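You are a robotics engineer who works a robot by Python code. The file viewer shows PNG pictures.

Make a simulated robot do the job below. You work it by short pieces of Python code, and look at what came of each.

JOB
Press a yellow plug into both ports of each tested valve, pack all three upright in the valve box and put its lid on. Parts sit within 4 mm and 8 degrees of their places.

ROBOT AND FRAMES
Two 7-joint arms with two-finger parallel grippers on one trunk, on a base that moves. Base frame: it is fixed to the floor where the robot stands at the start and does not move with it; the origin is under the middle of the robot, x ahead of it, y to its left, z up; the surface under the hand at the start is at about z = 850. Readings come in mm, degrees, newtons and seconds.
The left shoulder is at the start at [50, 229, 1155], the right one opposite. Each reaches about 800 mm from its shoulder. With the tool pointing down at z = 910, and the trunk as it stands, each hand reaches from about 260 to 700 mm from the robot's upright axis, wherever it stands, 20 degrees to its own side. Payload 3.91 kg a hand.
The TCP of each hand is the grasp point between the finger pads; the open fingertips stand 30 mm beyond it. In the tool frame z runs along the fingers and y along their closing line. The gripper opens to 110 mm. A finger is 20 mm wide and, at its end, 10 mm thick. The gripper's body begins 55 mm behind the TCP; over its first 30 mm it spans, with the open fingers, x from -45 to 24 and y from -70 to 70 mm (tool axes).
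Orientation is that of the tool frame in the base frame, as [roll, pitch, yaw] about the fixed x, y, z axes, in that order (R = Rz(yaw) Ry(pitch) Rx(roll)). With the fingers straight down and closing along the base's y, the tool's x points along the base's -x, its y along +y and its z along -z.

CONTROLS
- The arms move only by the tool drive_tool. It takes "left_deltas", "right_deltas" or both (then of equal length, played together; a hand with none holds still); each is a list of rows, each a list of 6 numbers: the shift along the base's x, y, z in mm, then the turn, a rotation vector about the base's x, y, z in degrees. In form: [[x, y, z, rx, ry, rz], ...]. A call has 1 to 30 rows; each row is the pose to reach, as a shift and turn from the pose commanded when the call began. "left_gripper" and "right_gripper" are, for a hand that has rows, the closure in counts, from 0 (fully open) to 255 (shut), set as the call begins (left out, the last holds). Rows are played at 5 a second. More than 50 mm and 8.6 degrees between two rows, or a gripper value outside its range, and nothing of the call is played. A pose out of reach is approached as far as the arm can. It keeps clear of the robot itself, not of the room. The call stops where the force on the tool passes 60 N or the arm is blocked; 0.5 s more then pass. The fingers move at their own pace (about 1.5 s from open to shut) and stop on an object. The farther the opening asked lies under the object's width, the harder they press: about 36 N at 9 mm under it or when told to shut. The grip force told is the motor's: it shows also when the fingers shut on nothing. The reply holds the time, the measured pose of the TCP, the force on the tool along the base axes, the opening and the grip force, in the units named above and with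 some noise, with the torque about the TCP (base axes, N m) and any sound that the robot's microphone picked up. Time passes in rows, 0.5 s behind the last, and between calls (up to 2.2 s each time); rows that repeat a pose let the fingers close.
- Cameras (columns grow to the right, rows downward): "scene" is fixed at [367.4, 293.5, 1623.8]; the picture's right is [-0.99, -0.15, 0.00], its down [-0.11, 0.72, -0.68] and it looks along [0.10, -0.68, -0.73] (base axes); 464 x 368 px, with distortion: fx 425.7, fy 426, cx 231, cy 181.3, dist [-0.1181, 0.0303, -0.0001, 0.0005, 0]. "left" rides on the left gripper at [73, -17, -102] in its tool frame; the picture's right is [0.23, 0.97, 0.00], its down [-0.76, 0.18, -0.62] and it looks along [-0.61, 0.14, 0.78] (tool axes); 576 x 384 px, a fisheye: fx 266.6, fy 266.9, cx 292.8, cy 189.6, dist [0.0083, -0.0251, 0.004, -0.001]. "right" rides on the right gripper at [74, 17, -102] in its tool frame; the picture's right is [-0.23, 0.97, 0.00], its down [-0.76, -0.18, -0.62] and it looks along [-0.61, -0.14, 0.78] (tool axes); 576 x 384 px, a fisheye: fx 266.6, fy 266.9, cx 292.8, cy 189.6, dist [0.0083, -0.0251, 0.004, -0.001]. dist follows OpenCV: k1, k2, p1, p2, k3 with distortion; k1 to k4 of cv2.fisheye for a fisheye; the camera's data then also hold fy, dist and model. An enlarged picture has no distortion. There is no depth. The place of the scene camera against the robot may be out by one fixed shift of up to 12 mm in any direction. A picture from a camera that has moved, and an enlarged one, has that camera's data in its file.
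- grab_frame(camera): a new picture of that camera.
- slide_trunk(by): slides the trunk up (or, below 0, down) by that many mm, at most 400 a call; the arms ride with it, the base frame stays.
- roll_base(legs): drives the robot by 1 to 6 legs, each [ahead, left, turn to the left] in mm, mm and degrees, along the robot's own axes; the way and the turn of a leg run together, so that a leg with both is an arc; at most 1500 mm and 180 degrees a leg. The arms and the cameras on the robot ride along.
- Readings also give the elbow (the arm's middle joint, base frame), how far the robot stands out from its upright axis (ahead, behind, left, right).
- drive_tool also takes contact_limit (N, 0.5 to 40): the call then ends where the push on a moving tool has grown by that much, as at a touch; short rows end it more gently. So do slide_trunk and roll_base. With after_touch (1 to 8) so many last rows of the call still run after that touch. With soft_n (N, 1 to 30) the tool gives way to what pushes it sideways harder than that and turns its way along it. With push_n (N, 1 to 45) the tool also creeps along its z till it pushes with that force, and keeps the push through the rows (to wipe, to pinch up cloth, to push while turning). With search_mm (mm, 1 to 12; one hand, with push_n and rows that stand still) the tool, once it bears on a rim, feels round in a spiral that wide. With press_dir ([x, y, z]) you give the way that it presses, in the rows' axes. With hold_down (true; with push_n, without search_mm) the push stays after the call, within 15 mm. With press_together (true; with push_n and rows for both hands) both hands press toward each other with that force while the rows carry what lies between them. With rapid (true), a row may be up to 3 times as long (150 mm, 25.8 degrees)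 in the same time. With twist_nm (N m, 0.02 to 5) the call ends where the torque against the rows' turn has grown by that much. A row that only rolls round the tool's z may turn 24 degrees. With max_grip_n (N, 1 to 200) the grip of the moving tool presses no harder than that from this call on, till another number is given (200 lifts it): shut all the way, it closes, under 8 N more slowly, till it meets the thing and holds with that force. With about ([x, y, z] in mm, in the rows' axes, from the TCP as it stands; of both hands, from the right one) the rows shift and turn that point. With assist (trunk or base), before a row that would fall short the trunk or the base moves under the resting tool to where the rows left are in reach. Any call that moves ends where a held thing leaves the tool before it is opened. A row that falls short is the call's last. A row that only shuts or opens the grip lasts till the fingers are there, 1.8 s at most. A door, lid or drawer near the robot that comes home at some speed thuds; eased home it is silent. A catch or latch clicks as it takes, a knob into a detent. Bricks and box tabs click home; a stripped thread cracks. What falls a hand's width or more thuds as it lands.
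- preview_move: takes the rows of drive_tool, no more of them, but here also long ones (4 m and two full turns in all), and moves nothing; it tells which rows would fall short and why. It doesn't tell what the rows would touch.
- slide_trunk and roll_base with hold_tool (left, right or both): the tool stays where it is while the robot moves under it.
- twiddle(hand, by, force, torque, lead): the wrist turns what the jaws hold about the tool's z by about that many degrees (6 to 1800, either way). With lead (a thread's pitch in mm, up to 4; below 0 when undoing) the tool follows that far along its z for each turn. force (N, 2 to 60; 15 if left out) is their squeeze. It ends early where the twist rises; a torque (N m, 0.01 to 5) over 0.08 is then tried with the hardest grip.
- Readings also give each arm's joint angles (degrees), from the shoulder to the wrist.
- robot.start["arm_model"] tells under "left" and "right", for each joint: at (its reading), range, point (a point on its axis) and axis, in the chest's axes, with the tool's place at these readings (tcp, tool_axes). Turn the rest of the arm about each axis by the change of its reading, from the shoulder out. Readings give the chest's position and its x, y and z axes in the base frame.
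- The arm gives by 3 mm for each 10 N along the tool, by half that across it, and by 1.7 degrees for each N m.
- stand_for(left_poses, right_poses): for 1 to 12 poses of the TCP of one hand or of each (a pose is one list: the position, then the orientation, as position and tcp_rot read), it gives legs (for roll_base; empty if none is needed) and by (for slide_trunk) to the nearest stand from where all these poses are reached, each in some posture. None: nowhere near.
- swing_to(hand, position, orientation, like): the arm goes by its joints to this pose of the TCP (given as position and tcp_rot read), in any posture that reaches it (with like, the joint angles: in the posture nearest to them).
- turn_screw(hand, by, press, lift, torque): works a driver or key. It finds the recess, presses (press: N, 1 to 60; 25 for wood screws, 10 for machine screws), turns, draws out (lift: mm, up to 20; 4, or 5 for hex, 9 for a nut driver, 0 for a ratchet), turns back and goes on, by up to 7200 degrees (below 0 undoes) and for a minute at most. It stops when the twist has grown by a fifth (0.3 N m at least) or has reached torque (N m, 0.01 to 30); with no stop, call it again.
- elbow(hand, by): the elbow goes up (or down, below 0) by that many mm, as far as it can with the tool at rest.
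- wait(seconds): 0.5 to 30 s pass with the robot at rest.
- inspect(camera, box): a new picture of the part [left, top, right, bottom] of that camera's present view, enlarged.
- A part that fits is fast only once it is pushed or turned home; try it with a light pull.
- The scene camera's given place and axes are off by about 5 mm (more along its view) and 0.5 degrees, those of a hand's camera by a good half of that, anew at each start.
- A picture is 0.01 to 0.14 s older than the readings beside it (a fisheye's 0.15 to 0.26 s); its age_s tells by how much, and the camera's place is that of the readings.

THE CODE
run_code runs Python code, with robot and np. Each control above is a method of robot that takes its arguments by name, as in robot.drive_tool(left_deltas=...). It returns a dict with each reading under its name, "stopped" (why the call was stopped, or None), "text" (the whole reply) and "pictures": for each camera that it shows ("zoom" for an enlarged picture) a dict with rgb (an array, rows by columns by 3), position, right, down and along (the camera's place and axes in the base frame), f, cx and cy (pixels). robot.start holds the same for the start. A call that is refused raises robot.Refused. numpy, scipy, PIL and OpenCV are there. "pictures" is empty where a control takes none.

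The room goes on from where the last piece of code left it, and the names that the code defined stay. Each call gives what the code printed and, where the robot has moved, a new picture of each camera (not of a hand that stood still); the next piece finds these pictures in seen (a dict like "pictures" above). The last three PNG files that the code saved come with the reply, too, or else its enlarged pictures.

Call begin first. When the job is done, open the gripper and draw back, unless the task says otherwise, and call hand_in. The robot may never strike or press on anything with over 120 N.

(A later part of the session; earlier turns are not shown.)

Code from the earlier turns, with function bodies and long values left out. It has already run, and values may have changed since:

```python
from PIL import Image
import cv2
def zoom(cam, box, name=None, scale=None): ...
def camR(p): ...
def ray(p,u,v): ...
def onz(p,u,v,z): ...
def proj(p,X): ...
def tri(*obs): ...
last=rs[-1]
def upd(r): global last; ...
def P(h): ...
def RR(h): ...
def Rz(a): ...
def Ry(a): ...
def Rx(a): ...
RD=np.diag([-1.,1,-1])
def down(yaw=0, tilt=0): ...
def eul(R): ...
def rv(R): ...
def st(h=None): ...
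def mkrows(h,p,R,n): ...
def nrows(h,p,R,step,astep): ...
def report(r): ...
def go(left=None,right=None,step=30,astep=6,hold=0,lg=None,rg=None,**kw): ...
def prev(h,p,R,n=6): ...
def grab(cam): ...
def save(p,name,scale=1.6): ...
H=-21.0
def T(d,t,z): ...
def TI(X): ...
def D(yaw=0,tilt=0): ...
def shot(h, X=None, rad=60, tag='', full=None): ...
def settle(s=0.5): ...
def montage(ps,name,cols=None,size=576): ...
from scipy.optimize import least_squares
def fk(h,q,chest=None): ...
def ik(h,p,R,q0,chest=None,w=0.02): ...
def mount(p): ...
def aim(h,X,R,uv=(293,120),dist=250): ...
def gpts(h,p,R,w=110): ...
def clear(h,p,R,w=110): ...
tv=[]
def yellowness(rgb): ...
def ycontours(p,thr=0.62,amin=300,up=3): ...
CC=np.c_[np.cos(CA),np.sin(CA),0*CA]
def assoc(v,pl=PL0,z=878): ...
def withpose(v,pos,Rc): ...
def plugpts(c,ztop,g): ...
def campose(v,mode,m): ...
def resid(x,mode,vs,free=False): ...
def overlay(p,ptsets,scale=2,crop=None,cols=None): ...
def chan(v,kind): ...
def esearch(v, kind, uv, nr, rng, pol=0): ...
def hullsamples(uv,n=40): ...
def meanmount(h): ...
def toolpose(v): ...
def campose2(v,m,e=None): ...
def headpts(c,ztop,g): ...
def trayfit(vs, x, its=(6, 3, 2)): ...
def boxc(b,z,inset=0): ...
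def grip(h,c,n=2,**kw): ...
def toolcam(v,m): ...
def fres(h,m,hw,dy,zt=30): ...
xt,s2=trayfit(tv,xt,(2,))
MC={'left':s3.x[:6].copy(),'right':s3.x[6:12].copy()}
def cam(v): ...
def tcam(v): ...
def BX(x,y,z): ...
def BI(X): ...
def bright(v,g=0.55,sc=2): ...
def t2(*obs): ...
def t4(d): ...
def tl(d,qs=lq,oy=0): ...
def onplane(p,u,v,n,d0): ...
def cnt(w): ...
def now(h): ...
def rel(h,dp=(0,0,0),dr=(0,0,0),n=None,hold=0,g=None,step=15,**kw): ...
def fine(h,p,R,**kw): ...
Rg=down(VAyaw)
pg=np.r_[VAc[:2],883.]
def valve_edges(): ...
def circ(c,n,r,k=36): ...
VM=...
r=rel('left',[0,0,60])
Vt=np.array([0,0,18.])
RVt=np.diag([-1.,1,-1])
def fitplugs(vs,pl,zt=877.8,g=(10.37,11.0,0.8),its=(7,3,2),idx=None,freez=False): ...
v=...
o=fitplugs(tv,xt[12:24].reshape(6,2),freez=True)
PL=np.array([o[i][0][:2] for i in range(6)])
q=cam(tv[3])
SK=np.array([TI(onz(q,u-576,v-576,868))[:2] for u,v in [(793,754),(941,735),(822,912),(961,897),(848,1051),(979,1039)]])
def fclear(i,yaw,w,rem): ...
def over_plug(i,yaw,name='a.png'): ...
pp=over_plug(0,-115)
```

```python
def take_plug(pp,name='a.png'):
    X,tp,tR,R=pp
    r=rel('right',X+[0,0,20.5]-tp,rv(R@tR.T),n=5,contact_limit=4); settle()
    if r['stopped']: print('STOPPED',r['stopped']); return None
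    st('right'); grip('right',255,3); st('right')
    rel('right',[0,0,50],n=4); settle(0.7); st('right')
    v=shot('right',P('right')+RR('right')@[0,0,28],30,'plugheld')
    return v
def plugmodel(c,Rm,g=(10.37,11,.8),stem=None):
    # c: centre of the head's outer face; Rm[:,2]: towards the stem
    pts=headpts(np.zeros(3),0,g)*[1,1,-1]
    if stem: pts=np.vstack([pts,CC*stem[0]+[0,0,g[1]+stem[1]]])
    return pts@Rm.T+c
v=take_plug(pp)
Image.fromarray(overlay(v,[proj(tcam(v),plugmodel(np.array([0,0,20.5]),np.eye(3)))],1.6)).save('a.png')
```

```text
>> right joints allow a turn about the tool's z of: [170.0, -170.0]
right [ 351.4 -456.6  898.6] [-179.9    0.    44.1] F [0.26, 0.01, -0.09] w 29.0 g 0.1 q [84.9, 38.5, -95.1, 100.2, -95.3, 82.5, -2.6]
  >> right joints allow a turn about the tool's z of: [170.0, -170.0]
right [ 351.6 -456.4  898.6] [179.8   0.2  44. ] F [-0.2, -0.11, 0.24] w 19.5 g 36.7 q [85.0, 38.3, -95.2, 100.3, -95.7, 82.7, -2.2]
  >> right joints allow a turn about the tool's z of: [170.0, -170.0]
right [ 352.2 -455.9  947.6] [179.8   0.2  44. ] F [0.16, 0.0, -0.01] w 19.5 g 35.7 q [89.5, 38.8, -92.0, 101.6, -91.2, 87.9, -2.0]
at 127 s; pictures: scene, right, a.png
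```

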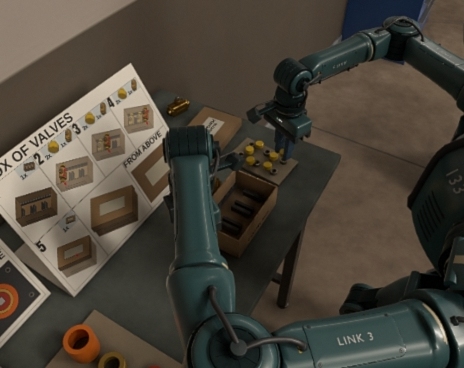

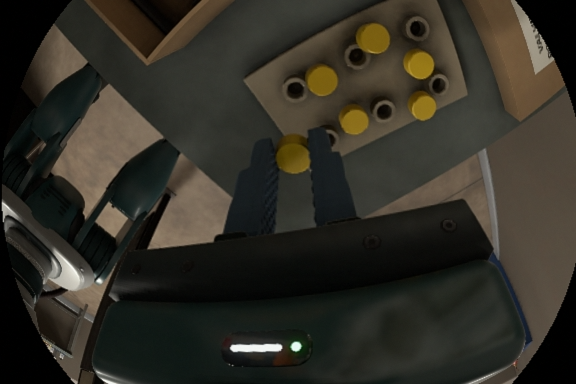

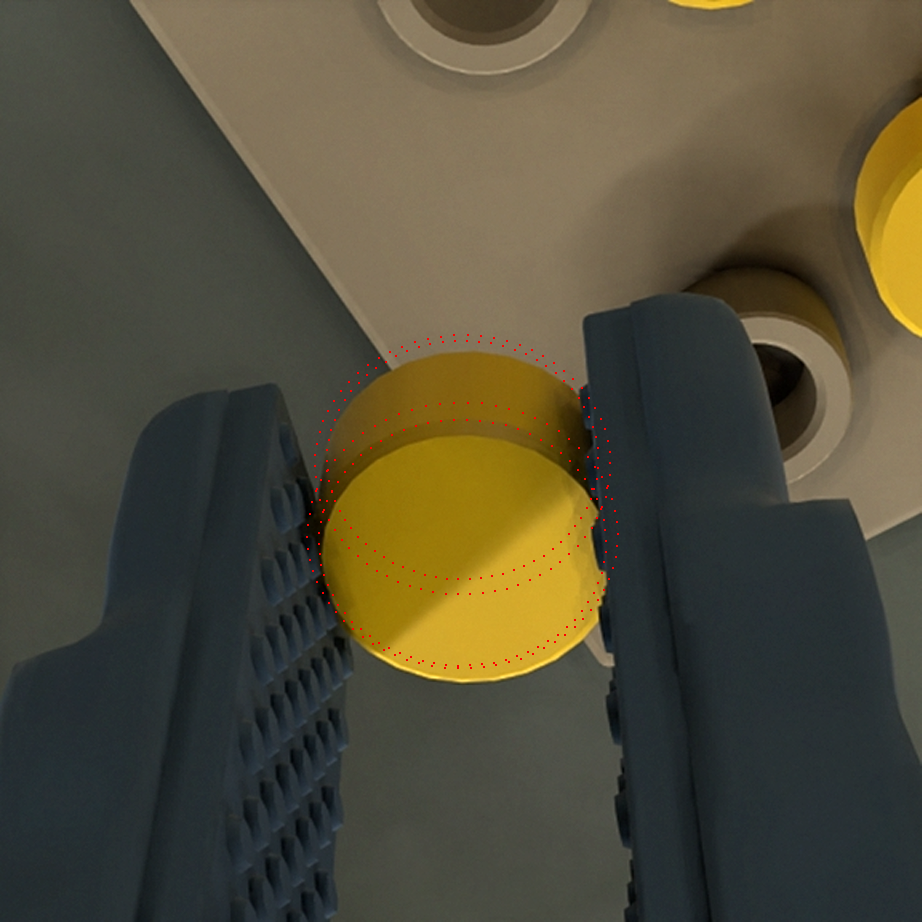

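```python
def Rside(phi,roll,pitch=0):
    # z level towards heading phi (table frame); roll 0: camera on top, +90: camera on the robot's side
    R0=np.array([[0,0,1.],[0,-1,0],[1,0,0]])
    return Rz(H+phi)@Ry(pitch)@Rx(-roll)@R0
print(np.linalg.det(Rside(0,0)),Rside(21+90,90))
for S_ in (T(480,0,1030),T(500,-40,1050),T(540,-20,1030)):
  for phi in (45,60,75):
    for roll in (0,90,-90):
        R=Rside(phi,roll); p=S_-R[:,2]*70
        q,e,m=ik('right',p,R,last['right_joint angles']); print(TI(S_),phi,roll,q.round(),round(e,1),round(m))
    for y in (phi,phi+180):
        q,e,m=ik('left',S_+[0,0,17],D(y,0),np.r_[last['left_joint angles'][:6],-125+y]); print('   left',y,q.round(),round(e,1),round(m))
```

```text
1.0000000000000002 [[-1.  0.  0.]
 [ 0. -0.  1.]
 [ 0.  1.  0.]]
[ 480.    0. 1030.] 45 0 [  -9.  -19.  -34.  126. -164.   45.  -33.] 0.1 0
[ 480.    0. 1030.] 45 90 [  -8.  -19.  -34.  126. -164.   45. -123.] 0.2 0
[ 480.    0. 1030.] 45 -90 [ 56.  23. -87. 126. -25. -55. -11.] 0.0 18
   left 45 [105.  39. -95. 102. -77.  92. -72.] 0.0 23
   left 225 [105.  39. -95. 102. -77.  92. 108.] 0.0 23
[ 480.    0. 1030.] 60 0 [  25.   18.  -49.  122. -152.   31.    7.] 0.0 12
[ 480.    0. 1030.] 60 90 [  34.   24.  -58.  122. -164.   27.  -63.] 0.0 0
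[ 480.    0. 1030.] 60 -90 [ 70.  32. -95. 122. -29. -32.   7.] 0.0 22
   left 60 [105.  39. -95. 102. -77.  92. -57.] 0.0 23
   left 240 [105.  39. -95. 102. -77.  92. 123.] 0.0 23
[ 480.    0. 1030.] 75 0 [  55.   33.  -73.  112. -101.    7.  -17.] 0.0 32
[ 480.    0. 1030.] 75 90 [  62.   35.  -82.  112. -147.    1.  -57.] 0.0 17
[ 480.    0. 1030.] 75 -90 [  39.   27.  -54.  112. -100.   23.   62.] 0.0 32
   left 75 [105.  39. -95. 102. -77.  92. -42.] 0.0 23
   left 255 [105.  39. -95. 102. -77.  92. 138.] 0.0 23
[ 500.  -40. 1050.] 45 0 [   5.   -4.  -33.  129. -164.   47.  -12.] 0.1 0
[ 500.  -40. 1050.] 45 90 [   5.   -4.  -33.  129. -164.   47. -102.] 0.1 0
[ 500.  -40. 1050.] 45 -90 [ 66.  32. -90. 129. -22. -52.  -4.] 0.0 15
   left 45 [107.  30. -94.  94. -75.  94. -72.] 0.0 21
   left 225 [107.  30. -94.  94. -75.  94. 108.] 0.0 21
[ 500.  -40. 1050.] 60 0 [  30.   26.  -46.  123. -143.   30.    7.] 0.0 21
[ 500.  -40. 1050.] 60 90 [  45.   35.  -62.  123. -164.   22.  -50.] 0.0 0
[ 500.  -40. 1050.] 60 -90 [ 75.  40. -96. 123. -31. -26.  14.] 0.0 21
   left 60 [107.  30. -94.  94. -75.  94. -57.] 0.0 21
   left 240 [107.  30. -94.  94. -75.  94. 123.] 0.0 21
[ 500.  -40. 1050.] 75 0 [ 46.  35. -56. 112. -82.  20. -38.] 0.0 32
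[ 500.  -40. 1050.] 75 90 [  73.   41.  -89.  112. -143.   -6.  -54.] 0.0 21
[ 500.  -40. 1050.] 75 -90 [ 59.  40. -73. 112. -59.   9.  37.] 0.0 32
   left 75 [107.  30. -94.  94. -75.  94. -42.] 0.0 21
   left 255 [107.  30. -94.  94. -75.  94. 138.] 0.0 21
[ 540.  -20. 1030.] 45 0 [  12.   -2.  -35.  118. -164.   40.   -7.] 0.1 0
[ 540.  -20. 1030.] 45 90 [  12.   -2.  -35.  118. -164.   40.  -97.] 0.1 0
[ 540.  -20. 1030.] 45 -90 [ 64.  28. -89. 118. -24. -45.  -2.] 0.0 26
   left 45 [104.  29. -95.  85. -78.  93. -80.] 0.0 22
   left 225 [104.  29. -95.  85. -78.  93. 100.] 0.0 22
[ 540.  -20. 1030.] 60 0 [  35.   23.  -49.  112. -138.   24.    1.] 0.0 26
[ 540.  -20. 1030.] 60 90 [  48.   30.  -66.  112. -164.   16.  -50.] 0.0 0
[ 540.  -20. 1030.] 60 -90 [ 71.  34. -92. 112. -35. -20.  17.] 0.0 32
   left 60 [104.  29. -95.  85. -78.  93. -65.] 0.0 22
   left 240 [104.  29. -95.  85. -78.  93. 115.] 0.0 22
[ 540.  -20. 1030.] 75 0 [ 43.  25. -51. 100. -78.  27. -49.] 0.0 44
[ 540.  -20. 1030.] 75 90 [  75.   35.  -93.  100. -143.  -12.  -52.] 0.0 21
[ 540.  -20. 1030.] 75 -90 [ 52.  31. -64. 100. -61.  18.  31.] 0.0 44
   left 75 [104.  29. -95.  85. -78.  93. -50.] 0.0 22
   left 255 [104.  29. -95.  85. -78.  93. 130.] 0.0 22
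at 127 s; pictures: none, as the robot has not moved
```

```python
def Rleft(phi,pitch,flip=False): return Rz(H+phi)@Ry(pitch)@Rz(180 if flip else 0)@RD
for S_ in (T(480,-20,1000),T(520,-20,990)):
  for phi in (70,85):
   for pit in (30,45):
    for roll in (90,-90):
        R=Rside(phi,roll,pit); p=S_-R[:,2]*70
        q,e,m=ik('right',p,R,last['right_joint angles']); print(TI(S_),phi,pit,roll,q.round(),round(e,1),round(m),clear('right',p,R,20))
    for fl in (0,1):
        R=Rleft(phi,pit,fl); p=S_-R[:,2]*17
        q,e,m=ik('left',p,R,np.r_[last['left_joint angles'][:6],-50+180*fl]); print('   left',fl,q.round(),round(e,1),round(m),clear('left',p,R,28))
```

```text
[ 480.  -20. 1000.] 70 30 90 [  88.   33.  -92.  117. -119.   31.  -60.] 0.0 27 (1002, 274)
[ 480.  -20. 1000.] 70 30 -90 [  54.   24.  -55.  117. -121.   60.   97.] 0.0 27 (1002, 260)
   left 0 [ 92.  47. -88.  97. -62.  79. -62.] 0.0 36 (984, 207)
   left 1 [ 92.  47. -88.  97. -62.  79. 118.] 0.0 36 (984, 218)
[ 480.  -20. 1000.] 70 45 90 [  90.   25.  -84.  110. -102.   52.  -70.] 0.0 34 (1014, 279)
[ 480.  -20. 1000.] 70 45 -90 [  73.   21.  -66.  110. -110.   68.  105.] 0.0 34 (1014, 275)
   left 0 [ 84.  50. -83.  93. -51.  76. -72.] 0.0 39 (984, 195)
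   left 1 [ 84.  50. -83.  93. -51.  76. 108.] 0.0 39 (984, 206)
[ 480.  -20. 1000.] 85 30 90 [  70.   30.  -70.  106.  -88.   45. -109.] 0.0 38 (1002, 240)
[ 480.  -20. 1000.] 85 30 -90 [ 74.  31. -75. 106. -85.  42.  71.] 0.0 38 (1002, 220)
   left 0 [ 93.  51. -90. 104. -66.  71. -46.] 0.0 40 (984, 220)
   left 1 [ 93.  51. -90. 104. -66.  71. 134.] 0.0 38 (984, 227)
[ 480.  -20. 1000.] 85 45 90 [  81.   23.  -74.  101.  -88.   59. -100.] 0.0 43 (1014, 258)
[ 480.  -20. 1000.] 85 45 -90 [ 83.  24. -77. 101. -87.  57.  80.] 0.0 43 (1014, 238)
   left 0 [ 86.  56. -86. 102. -55.  63. -58.] 0.0 42 (984, 210)
   left 1 [ 86.  56. -86. 102. -55.  63. 122.] 0.0 42 (984, 218)
[520. -20. 990.] 70 30 90 [  85.   31.  -91.  108. -109.   29.  -74.] 0.0 36 (992, 234)
[520. -20. 990.] 70 30 -90 [  58.   24.  -59.  108. -115.   53.   91.] 0.0 36 (992, 220)
   left 0 [ 90.  42. -87.  86. -63.  81. -67.] 0.0 34 (974, 167)
   left 1 [ 90.  42. -87.  86. -63.  81. 113.] 0.0 34 (974, 178)
[520. -20. 990.] 70 45 90 [ 87.  23. -83. 101. -99.  52. -79.] 0.0 43 (1004, 239)
[520. -20. 990.] 70 45 -90 [  76.   21.  -69.  101. -106.   63.   98.] 0.0 43 (1004, 235)
   left 0 [ 82.  44. -81.  81. -53.  80. -76.] 0.0 35 (974, 155)
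   left 1 [ 82.  44. -81.  81. -53.  80. 104.] 0.0 35 (974, 167)
[520. -20. 990.] 85 30 90 [  68.   26.  -67.   96.  -84.   49. -118.] 0.0 48 (992, 200)
[520. -20. 990.] 85 30 -90 [ 75.  28. -77.  96. -77.  42.  60.] 0.0 48 (992, 180)
   left 0 [ 91.  46. -89.  93. -66.  72. -51.] 0.0 43 (974, 181)
   left 1 [ 91.  46. -89.  93. -66.  72. 129.] 0.0 43 (974, 187)
[520. -20. 990.] 85 45 90 [  80.   20.  -73.   91.  -86.   60. -109.] 0.0 43 (1004, 218)
[520. -20. 990.] 85 45 -90 [ 84.  21. -78.  91. -82.  57.  71.] 0.0 44 (1004, 199)
   left 0 [ 83.  50. -84.  92. -56.  67. -62.] 0.0 48 (974, 170)
   left 1 [ 83.  50. -84.  92. -56.  67. 118.] 0.0 48 (974, 178)
at 127 s; pictures: none, as the robot has not moved
```

```python
S0=T(490,10,990); PHI=85; PIT=45
RI=Rside(PHI,90,PIT); AX=RI[:,2].copy()
def left_station(flip):
    R=Rleft(PHI,PIT,flip); return S0-R[:,2]*17,R
def right_station(gap): return S0-AX*(37+gap+40),RI
go(right=(P('right')+[0,0,110],None))
go(left=left_station(0),right=right_station(130)); st()
go(right=right_station(40)); settle(0.7); st()
tip=P('right')+RR('right')@[0,0,35]
a=shot('left',tip,35,'plug'); b=shot('right',S0-AX*37,50,'port')
montage([bright(a,.7,1.5),bright(b,.7,1.5)],'a.png',2,864)
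```

```text
>> right joints allow a turn about the tool's z of: [180.0, -170.0]
  !! right off by 4.1 mm 0 deg
  >> left joints allow a turn about the tool's z of: [110.0, -260.0] | right joints allow a turn about the tool's z of: [340.0, -70.0]
  !! right off by 2.8 mm 0.4 deg
left [ 467.1 -155.9 1003.1] [-179.9  -44.8 -116. ] F [-0.2, 0.3, -4.1] w 28.3 g 35.9 q [83.8, 58.0, -86.5, 98.1, -53.9, 65.2, -64.7]
right [ 397.4 -296.7 1133.9] [135.2  -0.3 153.9] F [-0.2, 0.2, 0.4] w 19.5 g 36.2 q [85.9, 31.4, -65.5, 102.6, -77.9, 68.9, -103.7]
  >> right joints allow a turn about the tool's z of: [270.0, -70.0]
left [ 467.2 -156.  1003. ] [-180.   -45.  -115.9] F [0.07, -0.52, -4.12] w 28.3 g 36.5 q [83.8, 57.9, -86.5, 98.1, -53.9, 65.2, -64.7]
right [ 425.1 -239.5 1073.2] [135.    0.1 154.1] F [0.24, -0.13, -0.01] w 19.5 g 35.7 q [81.4, 22.6, -71.6, 98.9, -87.4, 61.6, -101.6]
at 135 s; pictures: scene, right, left, a.png
```

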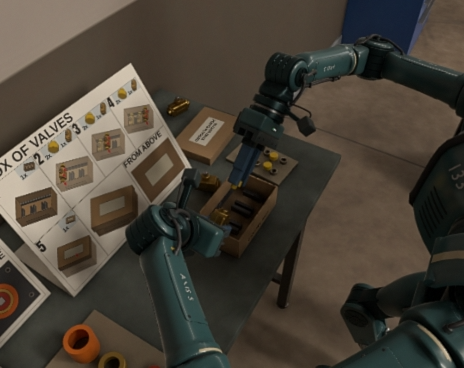

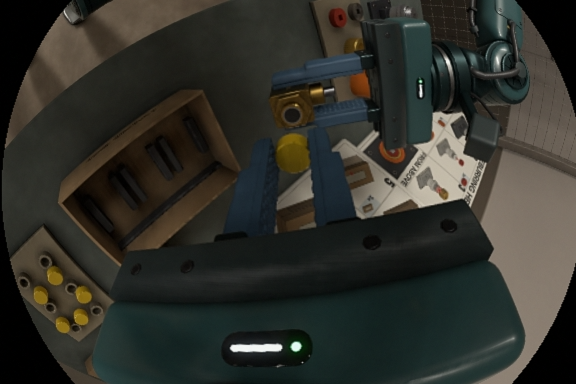

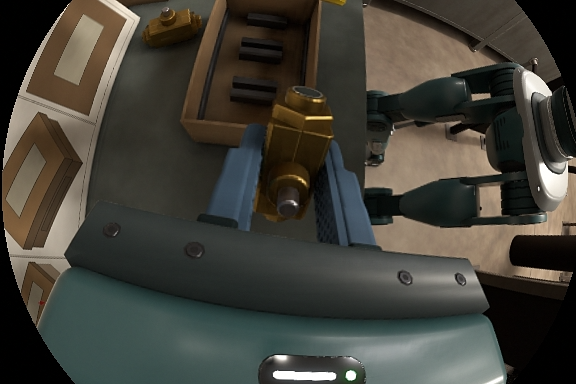

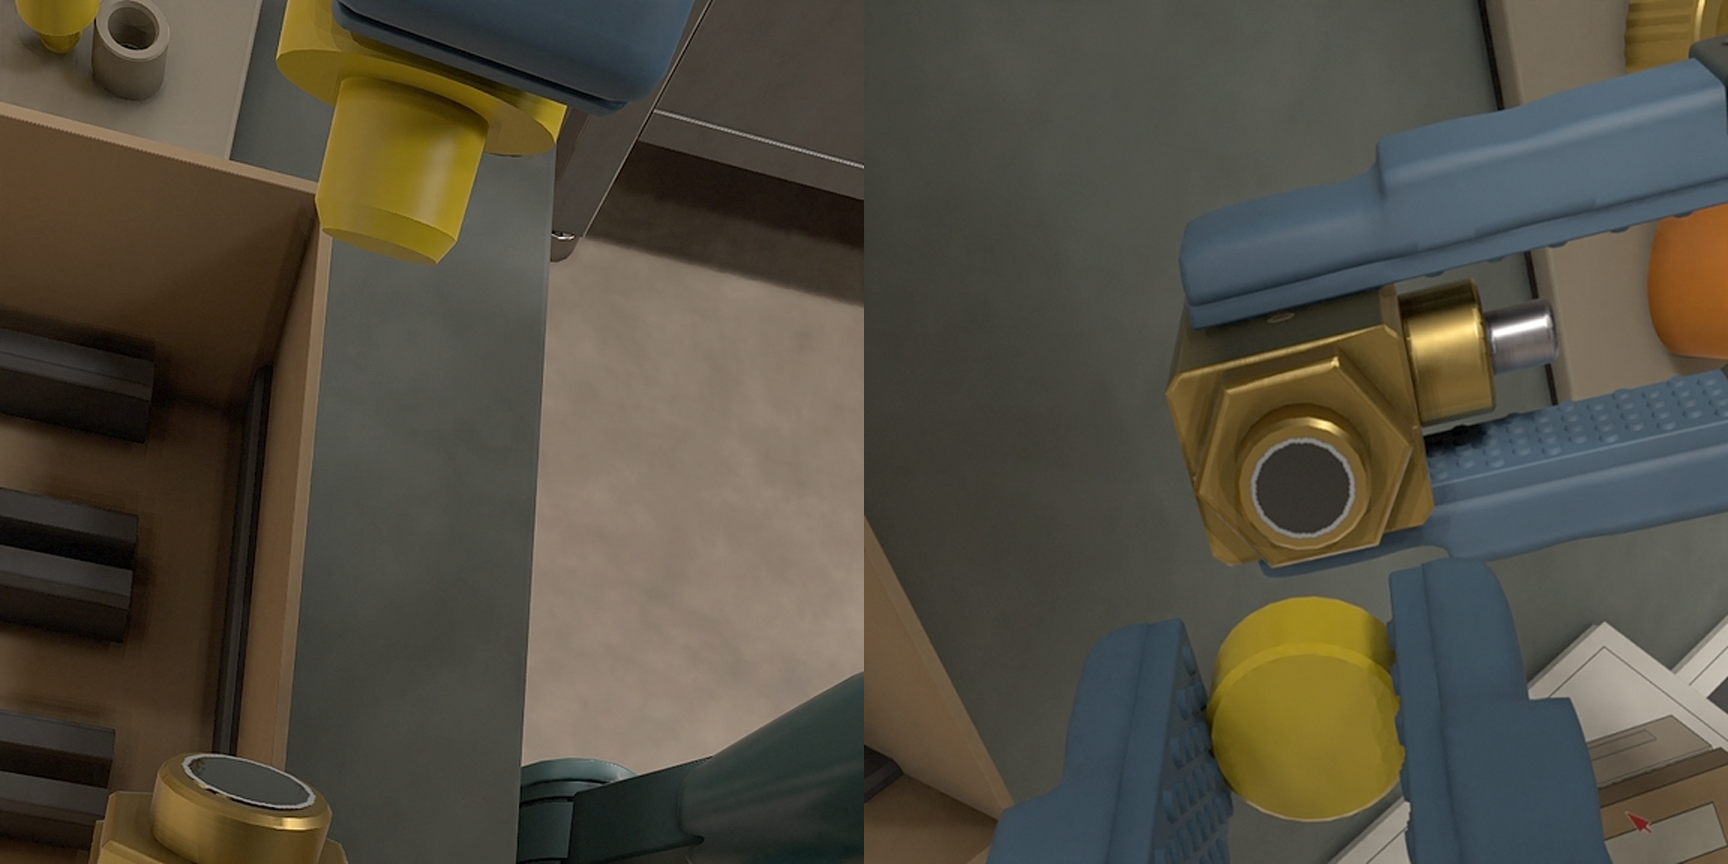

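```python
rel('right',AX*25); settle(0.7)
def fit_circle(qs,vs,c0,n,r,kind='l',pol=1,its=(14,5,2),prior=(0.02,0.02,1.0),freer=False):
    # prior weights: across, across, along the normal
    n=np.array(n,float); a=np.cross(n,[0.3,0.5,0.81]); a/=np.linalg.norm(a); b=np.cross(n,a); Bm=np.c_[a,b,n]
    x=np.array([0,0,0,r],float)
    for rng in its:
        obs=[]
        for q,v in zip(qs,vs):
            pts,nr=hullsamples(proj(q,circ(c0+Bm@x[:3],n,x[3],72)),48)
            e,s=esearch(v,kind,pts,nr,rng,pol); ok=s>2
            obs.append((q,nr[ok],(e[ok]*nr[ok]).sum(1)))
        fu=lambda x: np.concatenate([((proj(q,circ(c0+Bm@x[:3],n,x[3],72))@nr.T).max(0)-d) for q,nr,d in obs]+[x[:3]*prior,[(x[3]-r)*(0.1 if freer else 30)]])
        s=least_squares(fu,x,loss='soft_l1',f_scale=0.7); x=s.x
    return c0+Bm@x[:3],x[3],float(np.median(np.abs(s.fun)))
def two_views():
    tip=P('right')+RR('right')@[0,0,38]; port=S0-AX*37
    a=shot('left',(tip+port)/2-AX*3,32,'ins'); b=shot('right',port,30,'ins')
    b2=shot('right',P('right')+RR('right')@[0,0,25],25,'ins')
    return a,b,b2
a,b,b2=two_views()
pL,RL=toolpose(a); pR,RRt=toolpose(b)
c0=pL+RL@[36.7,0,17.3]
for vs in ([a],[b],[a,b]):
    cc,rr,e=fit_circle([cam(v) for v in vs],vs,c0,RL[:,0],6.2,freer=True); print((cc-pL)@RL,rr,e)
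montage([overlay(a,[proj(cam(a),circ(cc,RL[:,0],rr)),proj(cam(a),plugmodel(pR+RRt@[-1,0,20],RRt,stem=(5.5,11)))],1.5),overlay(b,[proj(cam(b),circ(cc,RL[:,0],rr)),proj(cam(b),plugmodel(pR+RRt@[-1,0,20],RRt,stem=(5.5,11)))],1.5)],'a.png',2,864)
```

```text
>> right joints allow a turn about the tool's z of: [270.0, -70.0]
[36.7  -0.39 17.35] 5.982738757725663 0.2894380464844204
[36.7   0.83 18.38] 6.0209322203818205 0.27243735333937025
[36.28  0.57 18.43] 6.059902989085165 0.4092471191489533
at 137 s; pictures: scene, right, a.png
```

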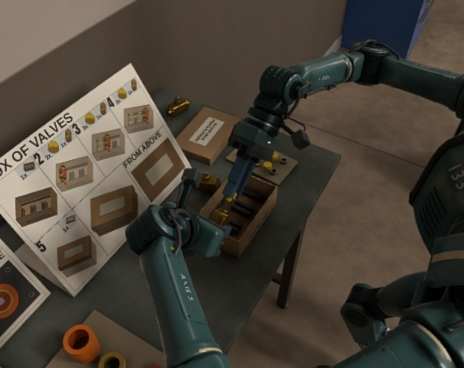

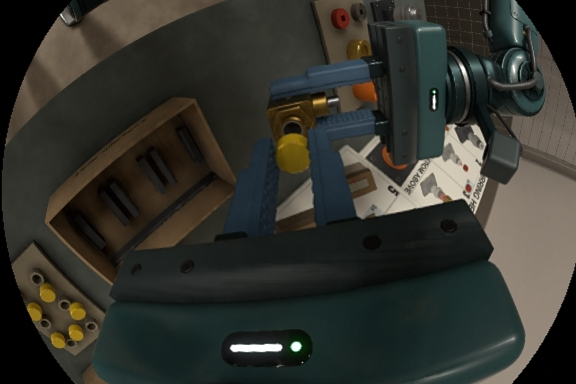

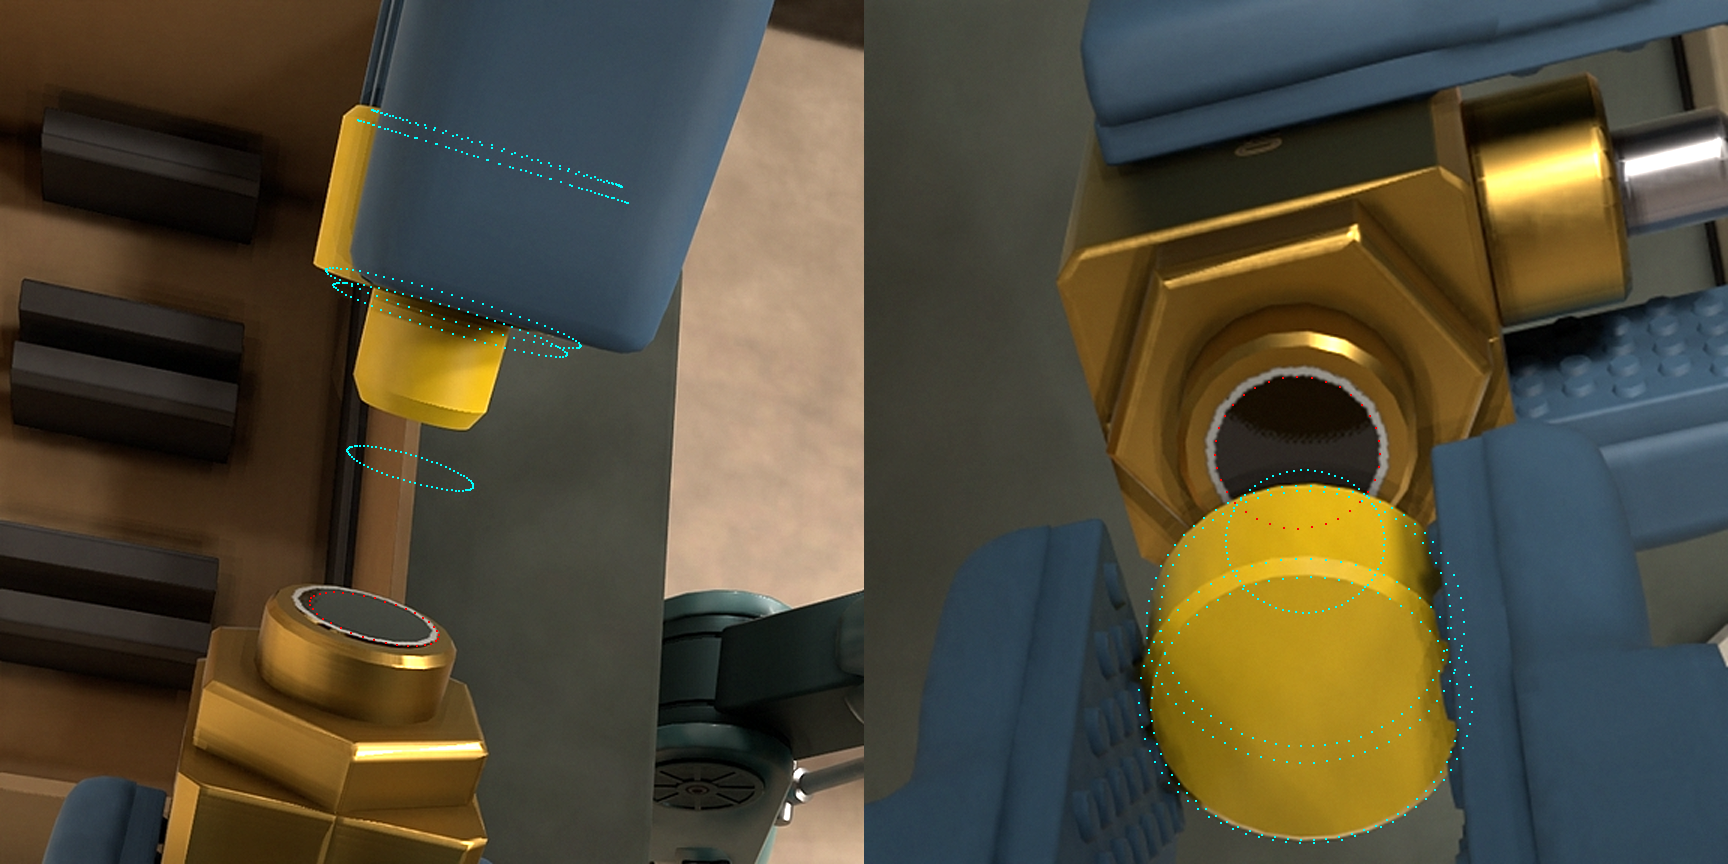

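```python
def ring(r,z): return CC*r+[0,0,z]
def plug_head(g): return np.vstack([ring(g[0]-0.9,0),ring(g[0],0.9),ring(g[0],g[1])])
def plug_stem(g): return np.vstack([ring(g[2],g[1]+3.5),ring(g[2],g[1]+g[3]-1.6),ring(g[2]-1.0,g[1]+g[3])])
PG=np.array([10.0,11.5,5.8,8.0])
def ins_fit(a,b,b2,port_l,sgn,freeg=False,name='a.png',plug0=(0,0,20.3),its=(16,6,2.5)):
    # port_l: port centre in the left tool frame; sgn: +1 the port on the camera's side
    pL,RL=toolpose(a); pR,RRt=toolpose(b); qa=cam(a); n=RL[:,0]*sgn
    def build(x):
        pr=pR+x[:3]; Rp=RRt@Ry(x[6]); c=pr+RRt@x[3:6]; port=pL+RL@x[7:10]
        qb=campose2(b,MC['right'],np.r_[x[:3],0,0,0]); qb2=campose2(b2,MC['right'],np.r_[pr-toolpose(b2)[0],rv(RRt@toolpose(b2)[1].T)])
        g=x[10:14]
        S={'stemL':(a,qa,plug_stem(g)@Rp.T+c,'y',-1),'headL':(a,qa,plug_head(g)@Rp.T+c,'y',-1),'headR':(b2,qb2,plug_head(g)@Rp.T+c,'y',-1),'portR':(b,qb,circ(port,n,6.0,72),'l',1)}
        if sgn>0: S['portL']=(a,qa,circ(port,n,6.0,72),'l',1)
        return S,c,Rp,port,qb
    x0=np.r_[0,0,0,plug0,0,port_l,PG]; x=x0.copy()
    sig=np.r_[.8,.8,.8,2,0.2,1.0,1.5,0.4,0.2,0.5,[1,1,1,1] if freeg else [.01]*4]
    for rng in its:
        S,c,Rp,port,qb=build(x); obs={}; dbg={}
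        for k,(v,q,X,kind,pol) in S.items():
            pts,nr=hullsamples(proj(q,X),60); e,s=esearch(v,kind,pts,nr,rng if 'port' not in k else min(rng,12),pol); ok=s>(4 if kind=='y' else 3)
            zdir=proj(q,c+Rp[:,2]*10)-proj(q,c); zdir/=np.linalg.norm(zdir)
            if k=='stemL': ok&=nr@zdir>-0.3
            if k=='headL':
                xd=proj(q,c-Rp[:,0]*10)-proj(q,c); xd/=np.linalg.norm(xd); ok&=((pts-proj(q,c+Rp[:,2]*5))@xd>0.9*np.max((pts-proj(q,c+Rp[:,2]*5))@xd))
            if k=='headR': ok&=np.abs(nr@zdir)>0.55
            if k=='portR':
                hl=cv2.convexHull(proj(qb,plug_head(x[10:14])@Rp.T+c).astype(np.float32))
                ok&=np.array([cv2.pointPolygonTest(hl,(float(u),float(w)),True)<-10 for u,w in pts])
            if ok.sum()>2: obs[k]=(nr[ok],(e[ok]*nr[ok]).sum(1)); dbg[k]=e[ok]
        def fu(x):
            S=build(x)[0]
            return np.concatenate([(proj(S[k][1],S[k][2])@nr.T).max(0)-d for k,(nr,d) in obs.items()]+[(x-x0)/sig*2])
        nob=sum(len(d) for nr,d in obs.values())
        def loss(z):
            rho=np.array([z,np.ones_like(z),np.zeros_like(z)]); t=1+z[:nob]; w=np.sqrt(t)
            rho[0,:nob]=2*(w-1); rho[1,:nob]=1/w; rho[2,:nob]=-0.5/w**3; return rho
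        s=least_squares(fu,x,loss=loss,max_nfev=30); x=s.x
    S,c,Rp,port,qb=build(x); tip=c+Rp[:,2]*(x[11]+x[13])
    print('hands',x[:3],'plug',x[3:7],'port',x[7:10],'g',x[10:14],'med',np.median(np.abs(s.fun[:nob])).round(2),{k:len(o[1]) for k,o in obs.items()})
    err=port-tip; gap=-err@n; lat=err+n*gap; ang=np.degrees(np.cross(Rp[:,2],-n))
    print('gap',round(gap,2),'lateral (right tool)',lat@RRt,'angle',ang@RRt)
    montage([overlay(a,[np.vstack([dbg[k] for k in dbg if k[-1]=='L']),np.vstack([proj(S[k][1],S[k][2]) for k in S if k[-1]=='L'])],1.3),overlay(b,[dbg.get('portR',np.zeros((1,2))),np.vstack([proj(qb,S['portR'][2]),proj(qb,S['headR'][2])])],1.3)],name,2,748)
    return dict(gap=gap,lat=lat,ang=ang,n=n,x=x,tip=tip,pR=pR+x[:3])
F=ins_fit(a,b,b2,[36.7,-0.1,17.3],1,True,plug0=(-1.3,0,20.3),its=(20,10,5,2.5))
```

```text
hands [ 0.85 -0.22  0.88] plug [-1.32  0.15 20.35  1.03] port [36.6  -0.28 17.68] g [10.21 10.56  5.51  7.33] med 0.29 {'stemL': 37, 'headL': 12, 'headR': 35, 'portR': 39, 'portL': 60}
gap 16.71 lateral (right tool) [ 0.46 -0.6  -0.  ] angle [-0.04 -0.9   0.  ]
at 137 s; pictures: a.png
```

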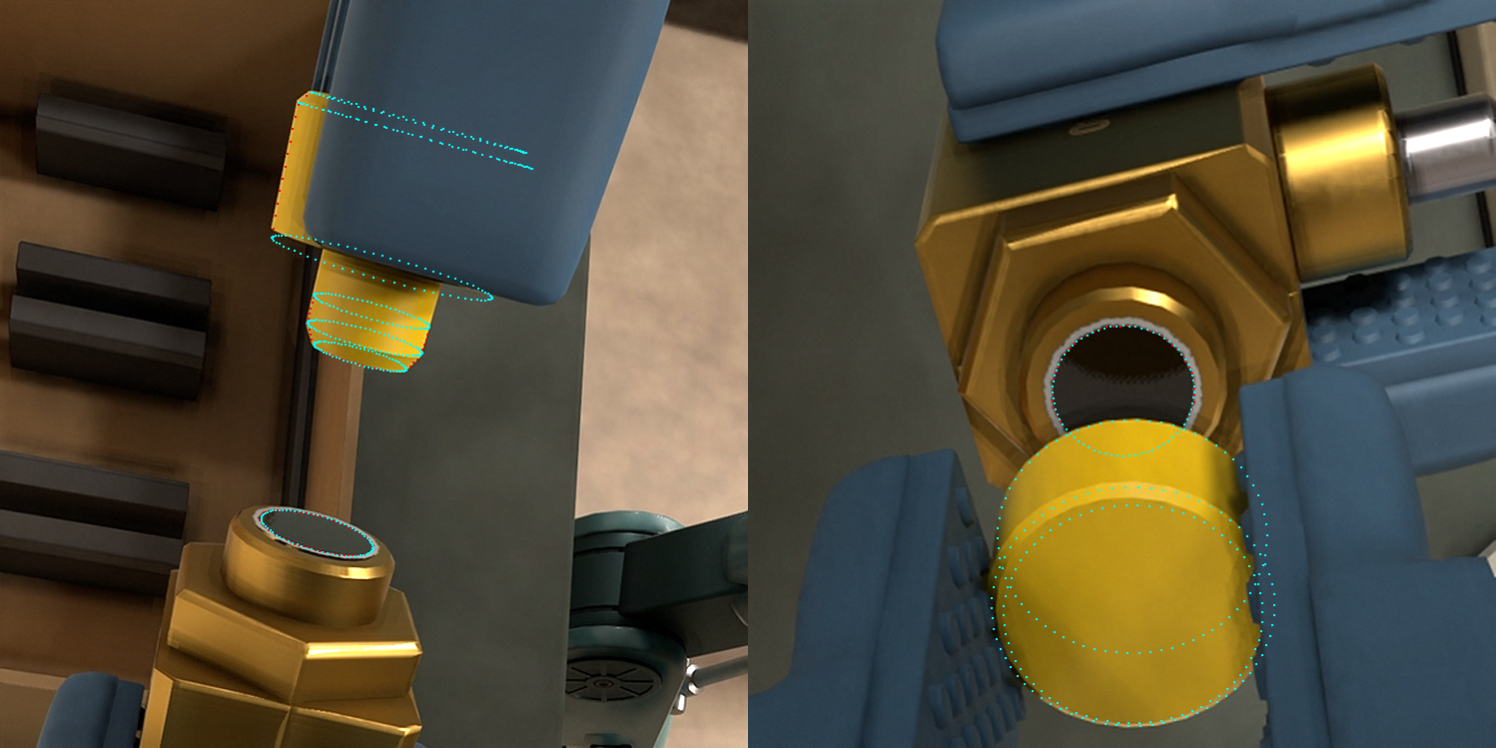

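```python
PG=np.array([10.15,10.7,5.5,7.3])
def report(r):
    t=r['text']
    keep=[l for l in t.split('\n') if not any(l.startswith(k) for k in ['t:','left_','right_','left joints','right joints','trunk travel','robot x','stands out','chest ','at '])]
    if keep: print('  >>',' | '.join(keep))
def forces(tag=''):
    fl=np.array(last.get('left_mean force',last['left_wrist_force']))+[0,0,4.15]; fr=np.array(last.get('right_mean force',last['right_wrist_force']))
    print(tag,'FR',fr@RI,'FL',fl@RI,'dist',round((P('left')-P('right'))@AX,1),'w',last['left_width'],last['right_width'])
rel('right',F['lat']-F['n']*(F['gap']-3),n=3); settle(0.7); forces('at 3mm')
a,b,b2=two_views(); F=ins_fit(a,b,b2,F['x'][7:10],1,False,plug0=F['x'][3:6],its=(10,5,2.5))
```

```text
at 3mm FR [-0.33 -0.05  0.19] FL [-0.35 -0.33  0.4 ] dist 78.3 w 28.3 19.5
hands [ 0.87 -0.53  0.13] plug [-1.27  0.22 20.15  1.31] port [36.59 -0.3  17.64] g [10.15 10.7   5.5   7.3 ] med 0.24 {'stemL': 37, 'headL': 12, 'headR': 35, 'portR': 9, 'portL': 60}
gap 3.53 lateral (right tool) [-0.19  0.19  0.  ] angle [-0.03 -1.17  0.  ]
at 138 s; pictures: scene, right, a.png
```

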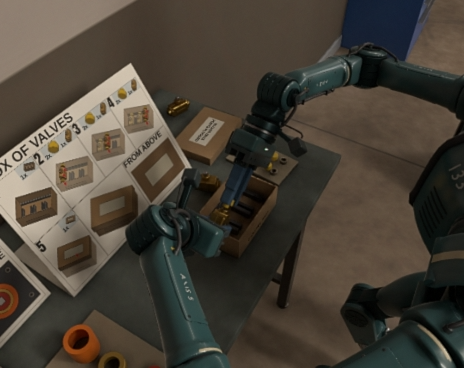

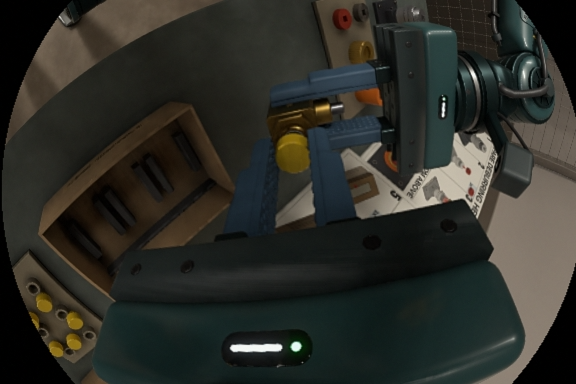

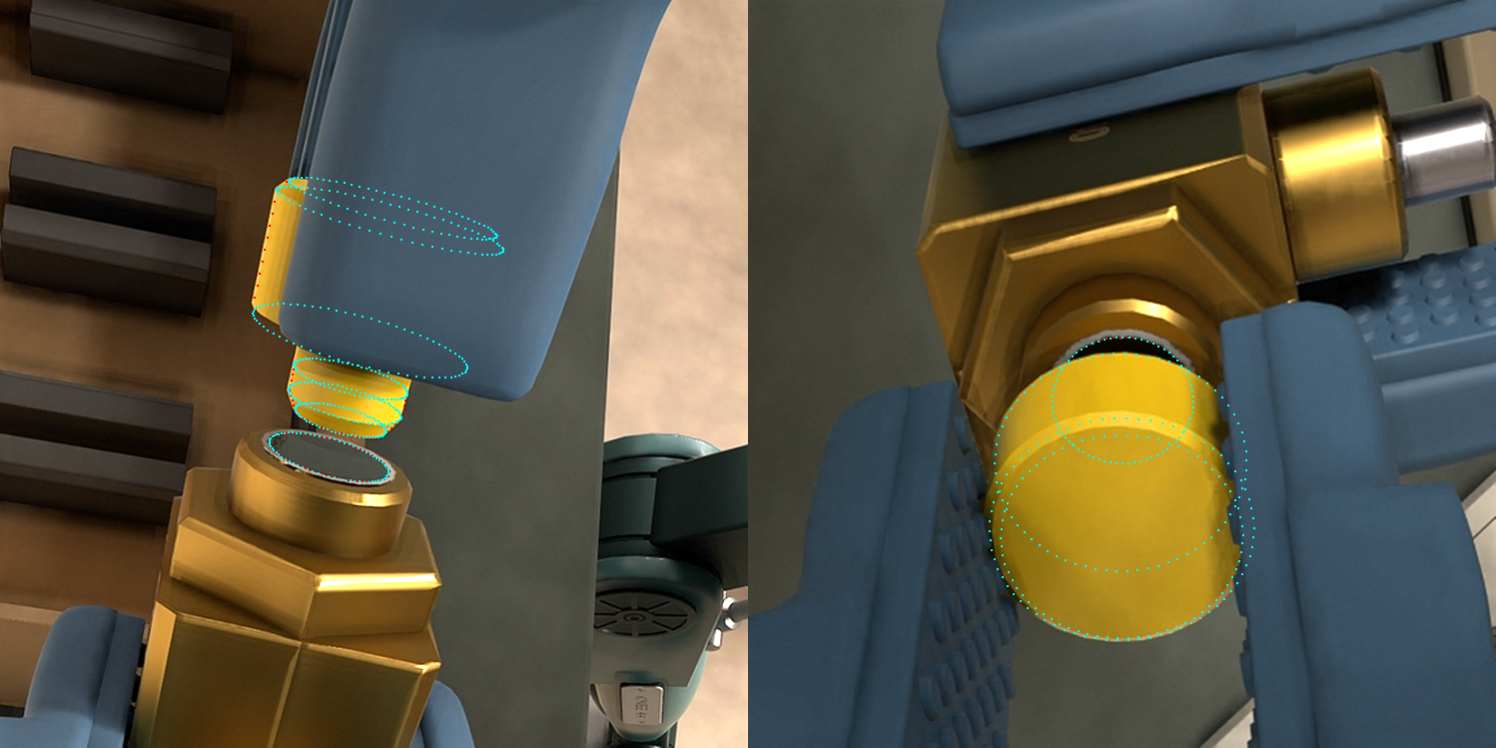

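```python
rel('right',F['lat']-F['n']*3.0,n=2,hold=3); forces('3')
tot=3
for i in range(7):
    r=rel('right',-F['n']*1.5,n=1,hold=4); tot+=1.5; forces(str(tot))
    if -(np.array(last['right_mean force'])@AX)>12: break
a=shot('left',S0-AX*42,28,'ins'); b=shot('right',S0-AX*42,28,'ins'); montage([bright(a,.7,1.5),bright(b,.7,1.5)],'a.png',2,864)
```

```text
3 FR [-0.33  0.11  0.13] FL [0.03 0.12 0.35] dist 75.0 w 28.3 19.5
4.5 FR [ 1.97  0.09 -1.57] FL [-1.67 -0.64  2.19] dist 73.0 w 28.3 19.5
6.0 FR [ 2.42 -0.3  -2.91] FL [-2.3   0.48  2.94] dist 72.2 w 28.3 19.5
7.5 FR [ 2.5   0.01 -4.02] FL [-2.79 -0.53  4.3 ] dist 73.7 w 28.3 19.5
9.0 FR [ 2.62  0.45 -4.76] FL [-2.68 -0.57  4.73] dist 73.4 w 28.3 19.5
10.5 FR [ 2.19  0.23 -6.18] FL [-2.44 -0.31  5.84] dist 73.0 w 28.3 19.5
12.0 FR [ 2.29  0.13 -7.03] FL [-1.98 -0.28  7.42] dist 70.9 w 28.3 19.5
  >> heard: snap
13.5 FR [ 2.36 -0.32 -6.25] FL [-2.33  0.28  6.04] dist 68.3 w 28.3 19.5
at 147 s; pictures: scene, right, a.png
```

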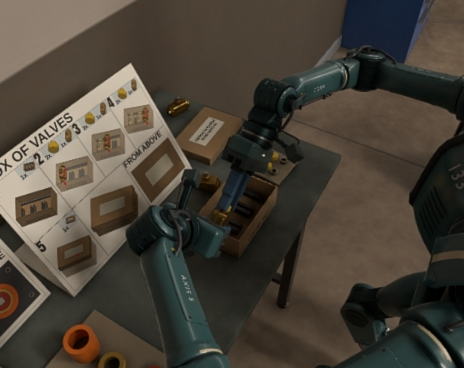

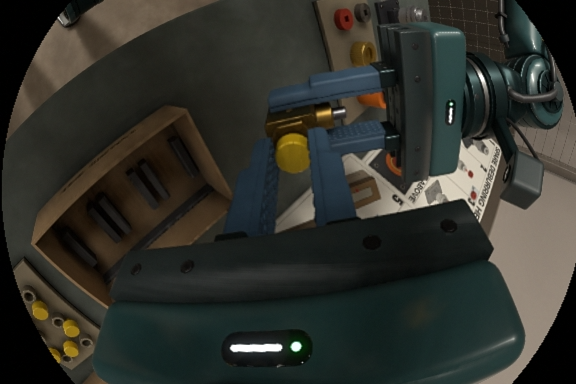

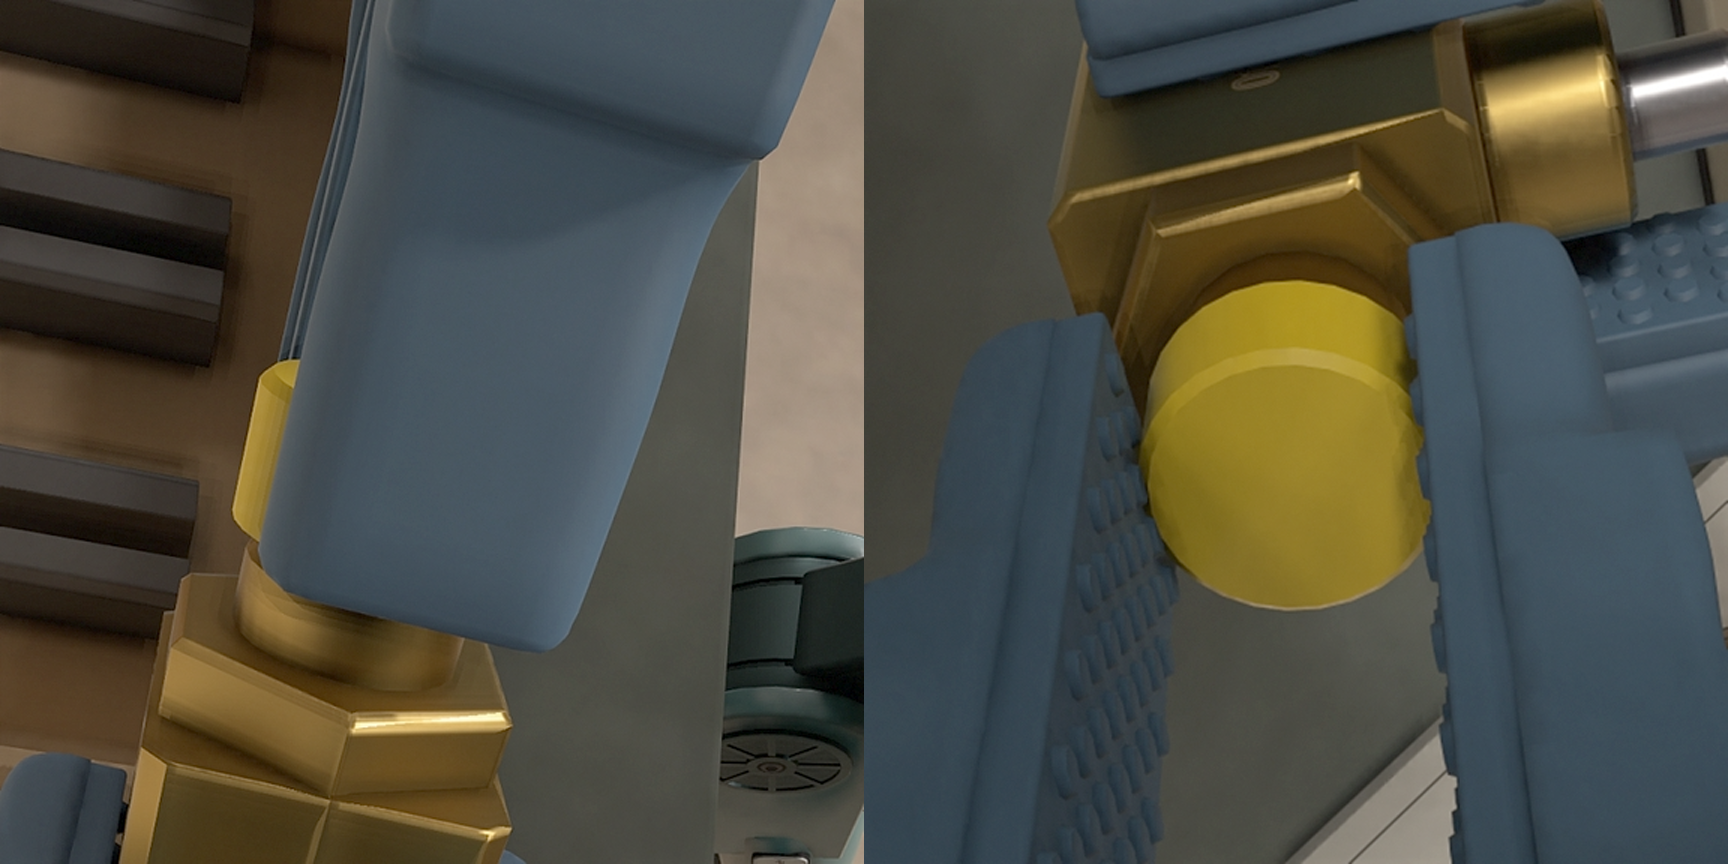

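```python
def fax(): return -(np.array(last['right_mean force'])@AX)
for i in range(4):
    r=rel('right',-F['n']*1.5,n=1,hold=4); tot+=1.5; forces(str(tot))
    if fax()>15: break
r=rel('right',F['n']*fax()*0.5,n=3,hold=4); forces('back')
for i in range(3):
    if fax()<-2: break
    r=rel('right',F['n']*1.2,n=1,hold=4); forces('pull')
r=rel('right',-F['n']*max(0,-fax())*0.5,n=1,hold=4); forces('zero')
grip('right',cnt(36),3); rel('right',-AX*45,n=4); settle(0.7); forces('off')
a=shot('left',S0-AX*35,32,'done'); b=shot('right',S0-AX*38,32,'done'); montage([bright(a,.7,1.5),bright(b,.7,1.5)],'a.png',2,864)
```

```text
15.0 FR [ 2.71 -0.55 -6.86] FL [-2.79  0.8   6.77] dist 67.4 w 28.3 19.5
16.5 FR [ 3.4  -0.94 -9.07] FL [-2.99  0.73  8.68] dist 64.4 w 28.3 19.5
18.0 FR [  3.13  -1.39 -10.59] FL [-3.19  1.3  10.92] dist 66.4 w 28.3 19.5
19.5 FR [  3.22  -1.13 -12.29] FL [-3.42  1.24 12.06] dist 66.2 w 28.3 19.5
back FR [ 2.41  0.38 -4.48] FL [-2.57 -0.59  4.64] dist 66.8 w 28.3 19.5
pull FR [ 2.74  1.15 -2.98] FL [-2.36 -0.93  3.13] dist 67.1 w 28.3 19.5
pull FR [ 2.88  1.48 -1.44] FL [-2.5  -1.64  1.33] dist 67.3 w 28.3 19.5
pull FR [ 2.47  1.62 -0.6 ] FL [-2.4  -2.28  1.01] dist 67.5 w 28.3 19.5
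zero FR [ 1.6   1.4  -0.16] FL [-1.82 -1.7   0.19] dist 67.6 w 28.3 19.5
off FR [0.22 0.39 0.08] FL [ 0.04 -0.31  0.37] dist 112.1 w 28.3 35.6
at 160 s; pictures: scene, right, a.png
```

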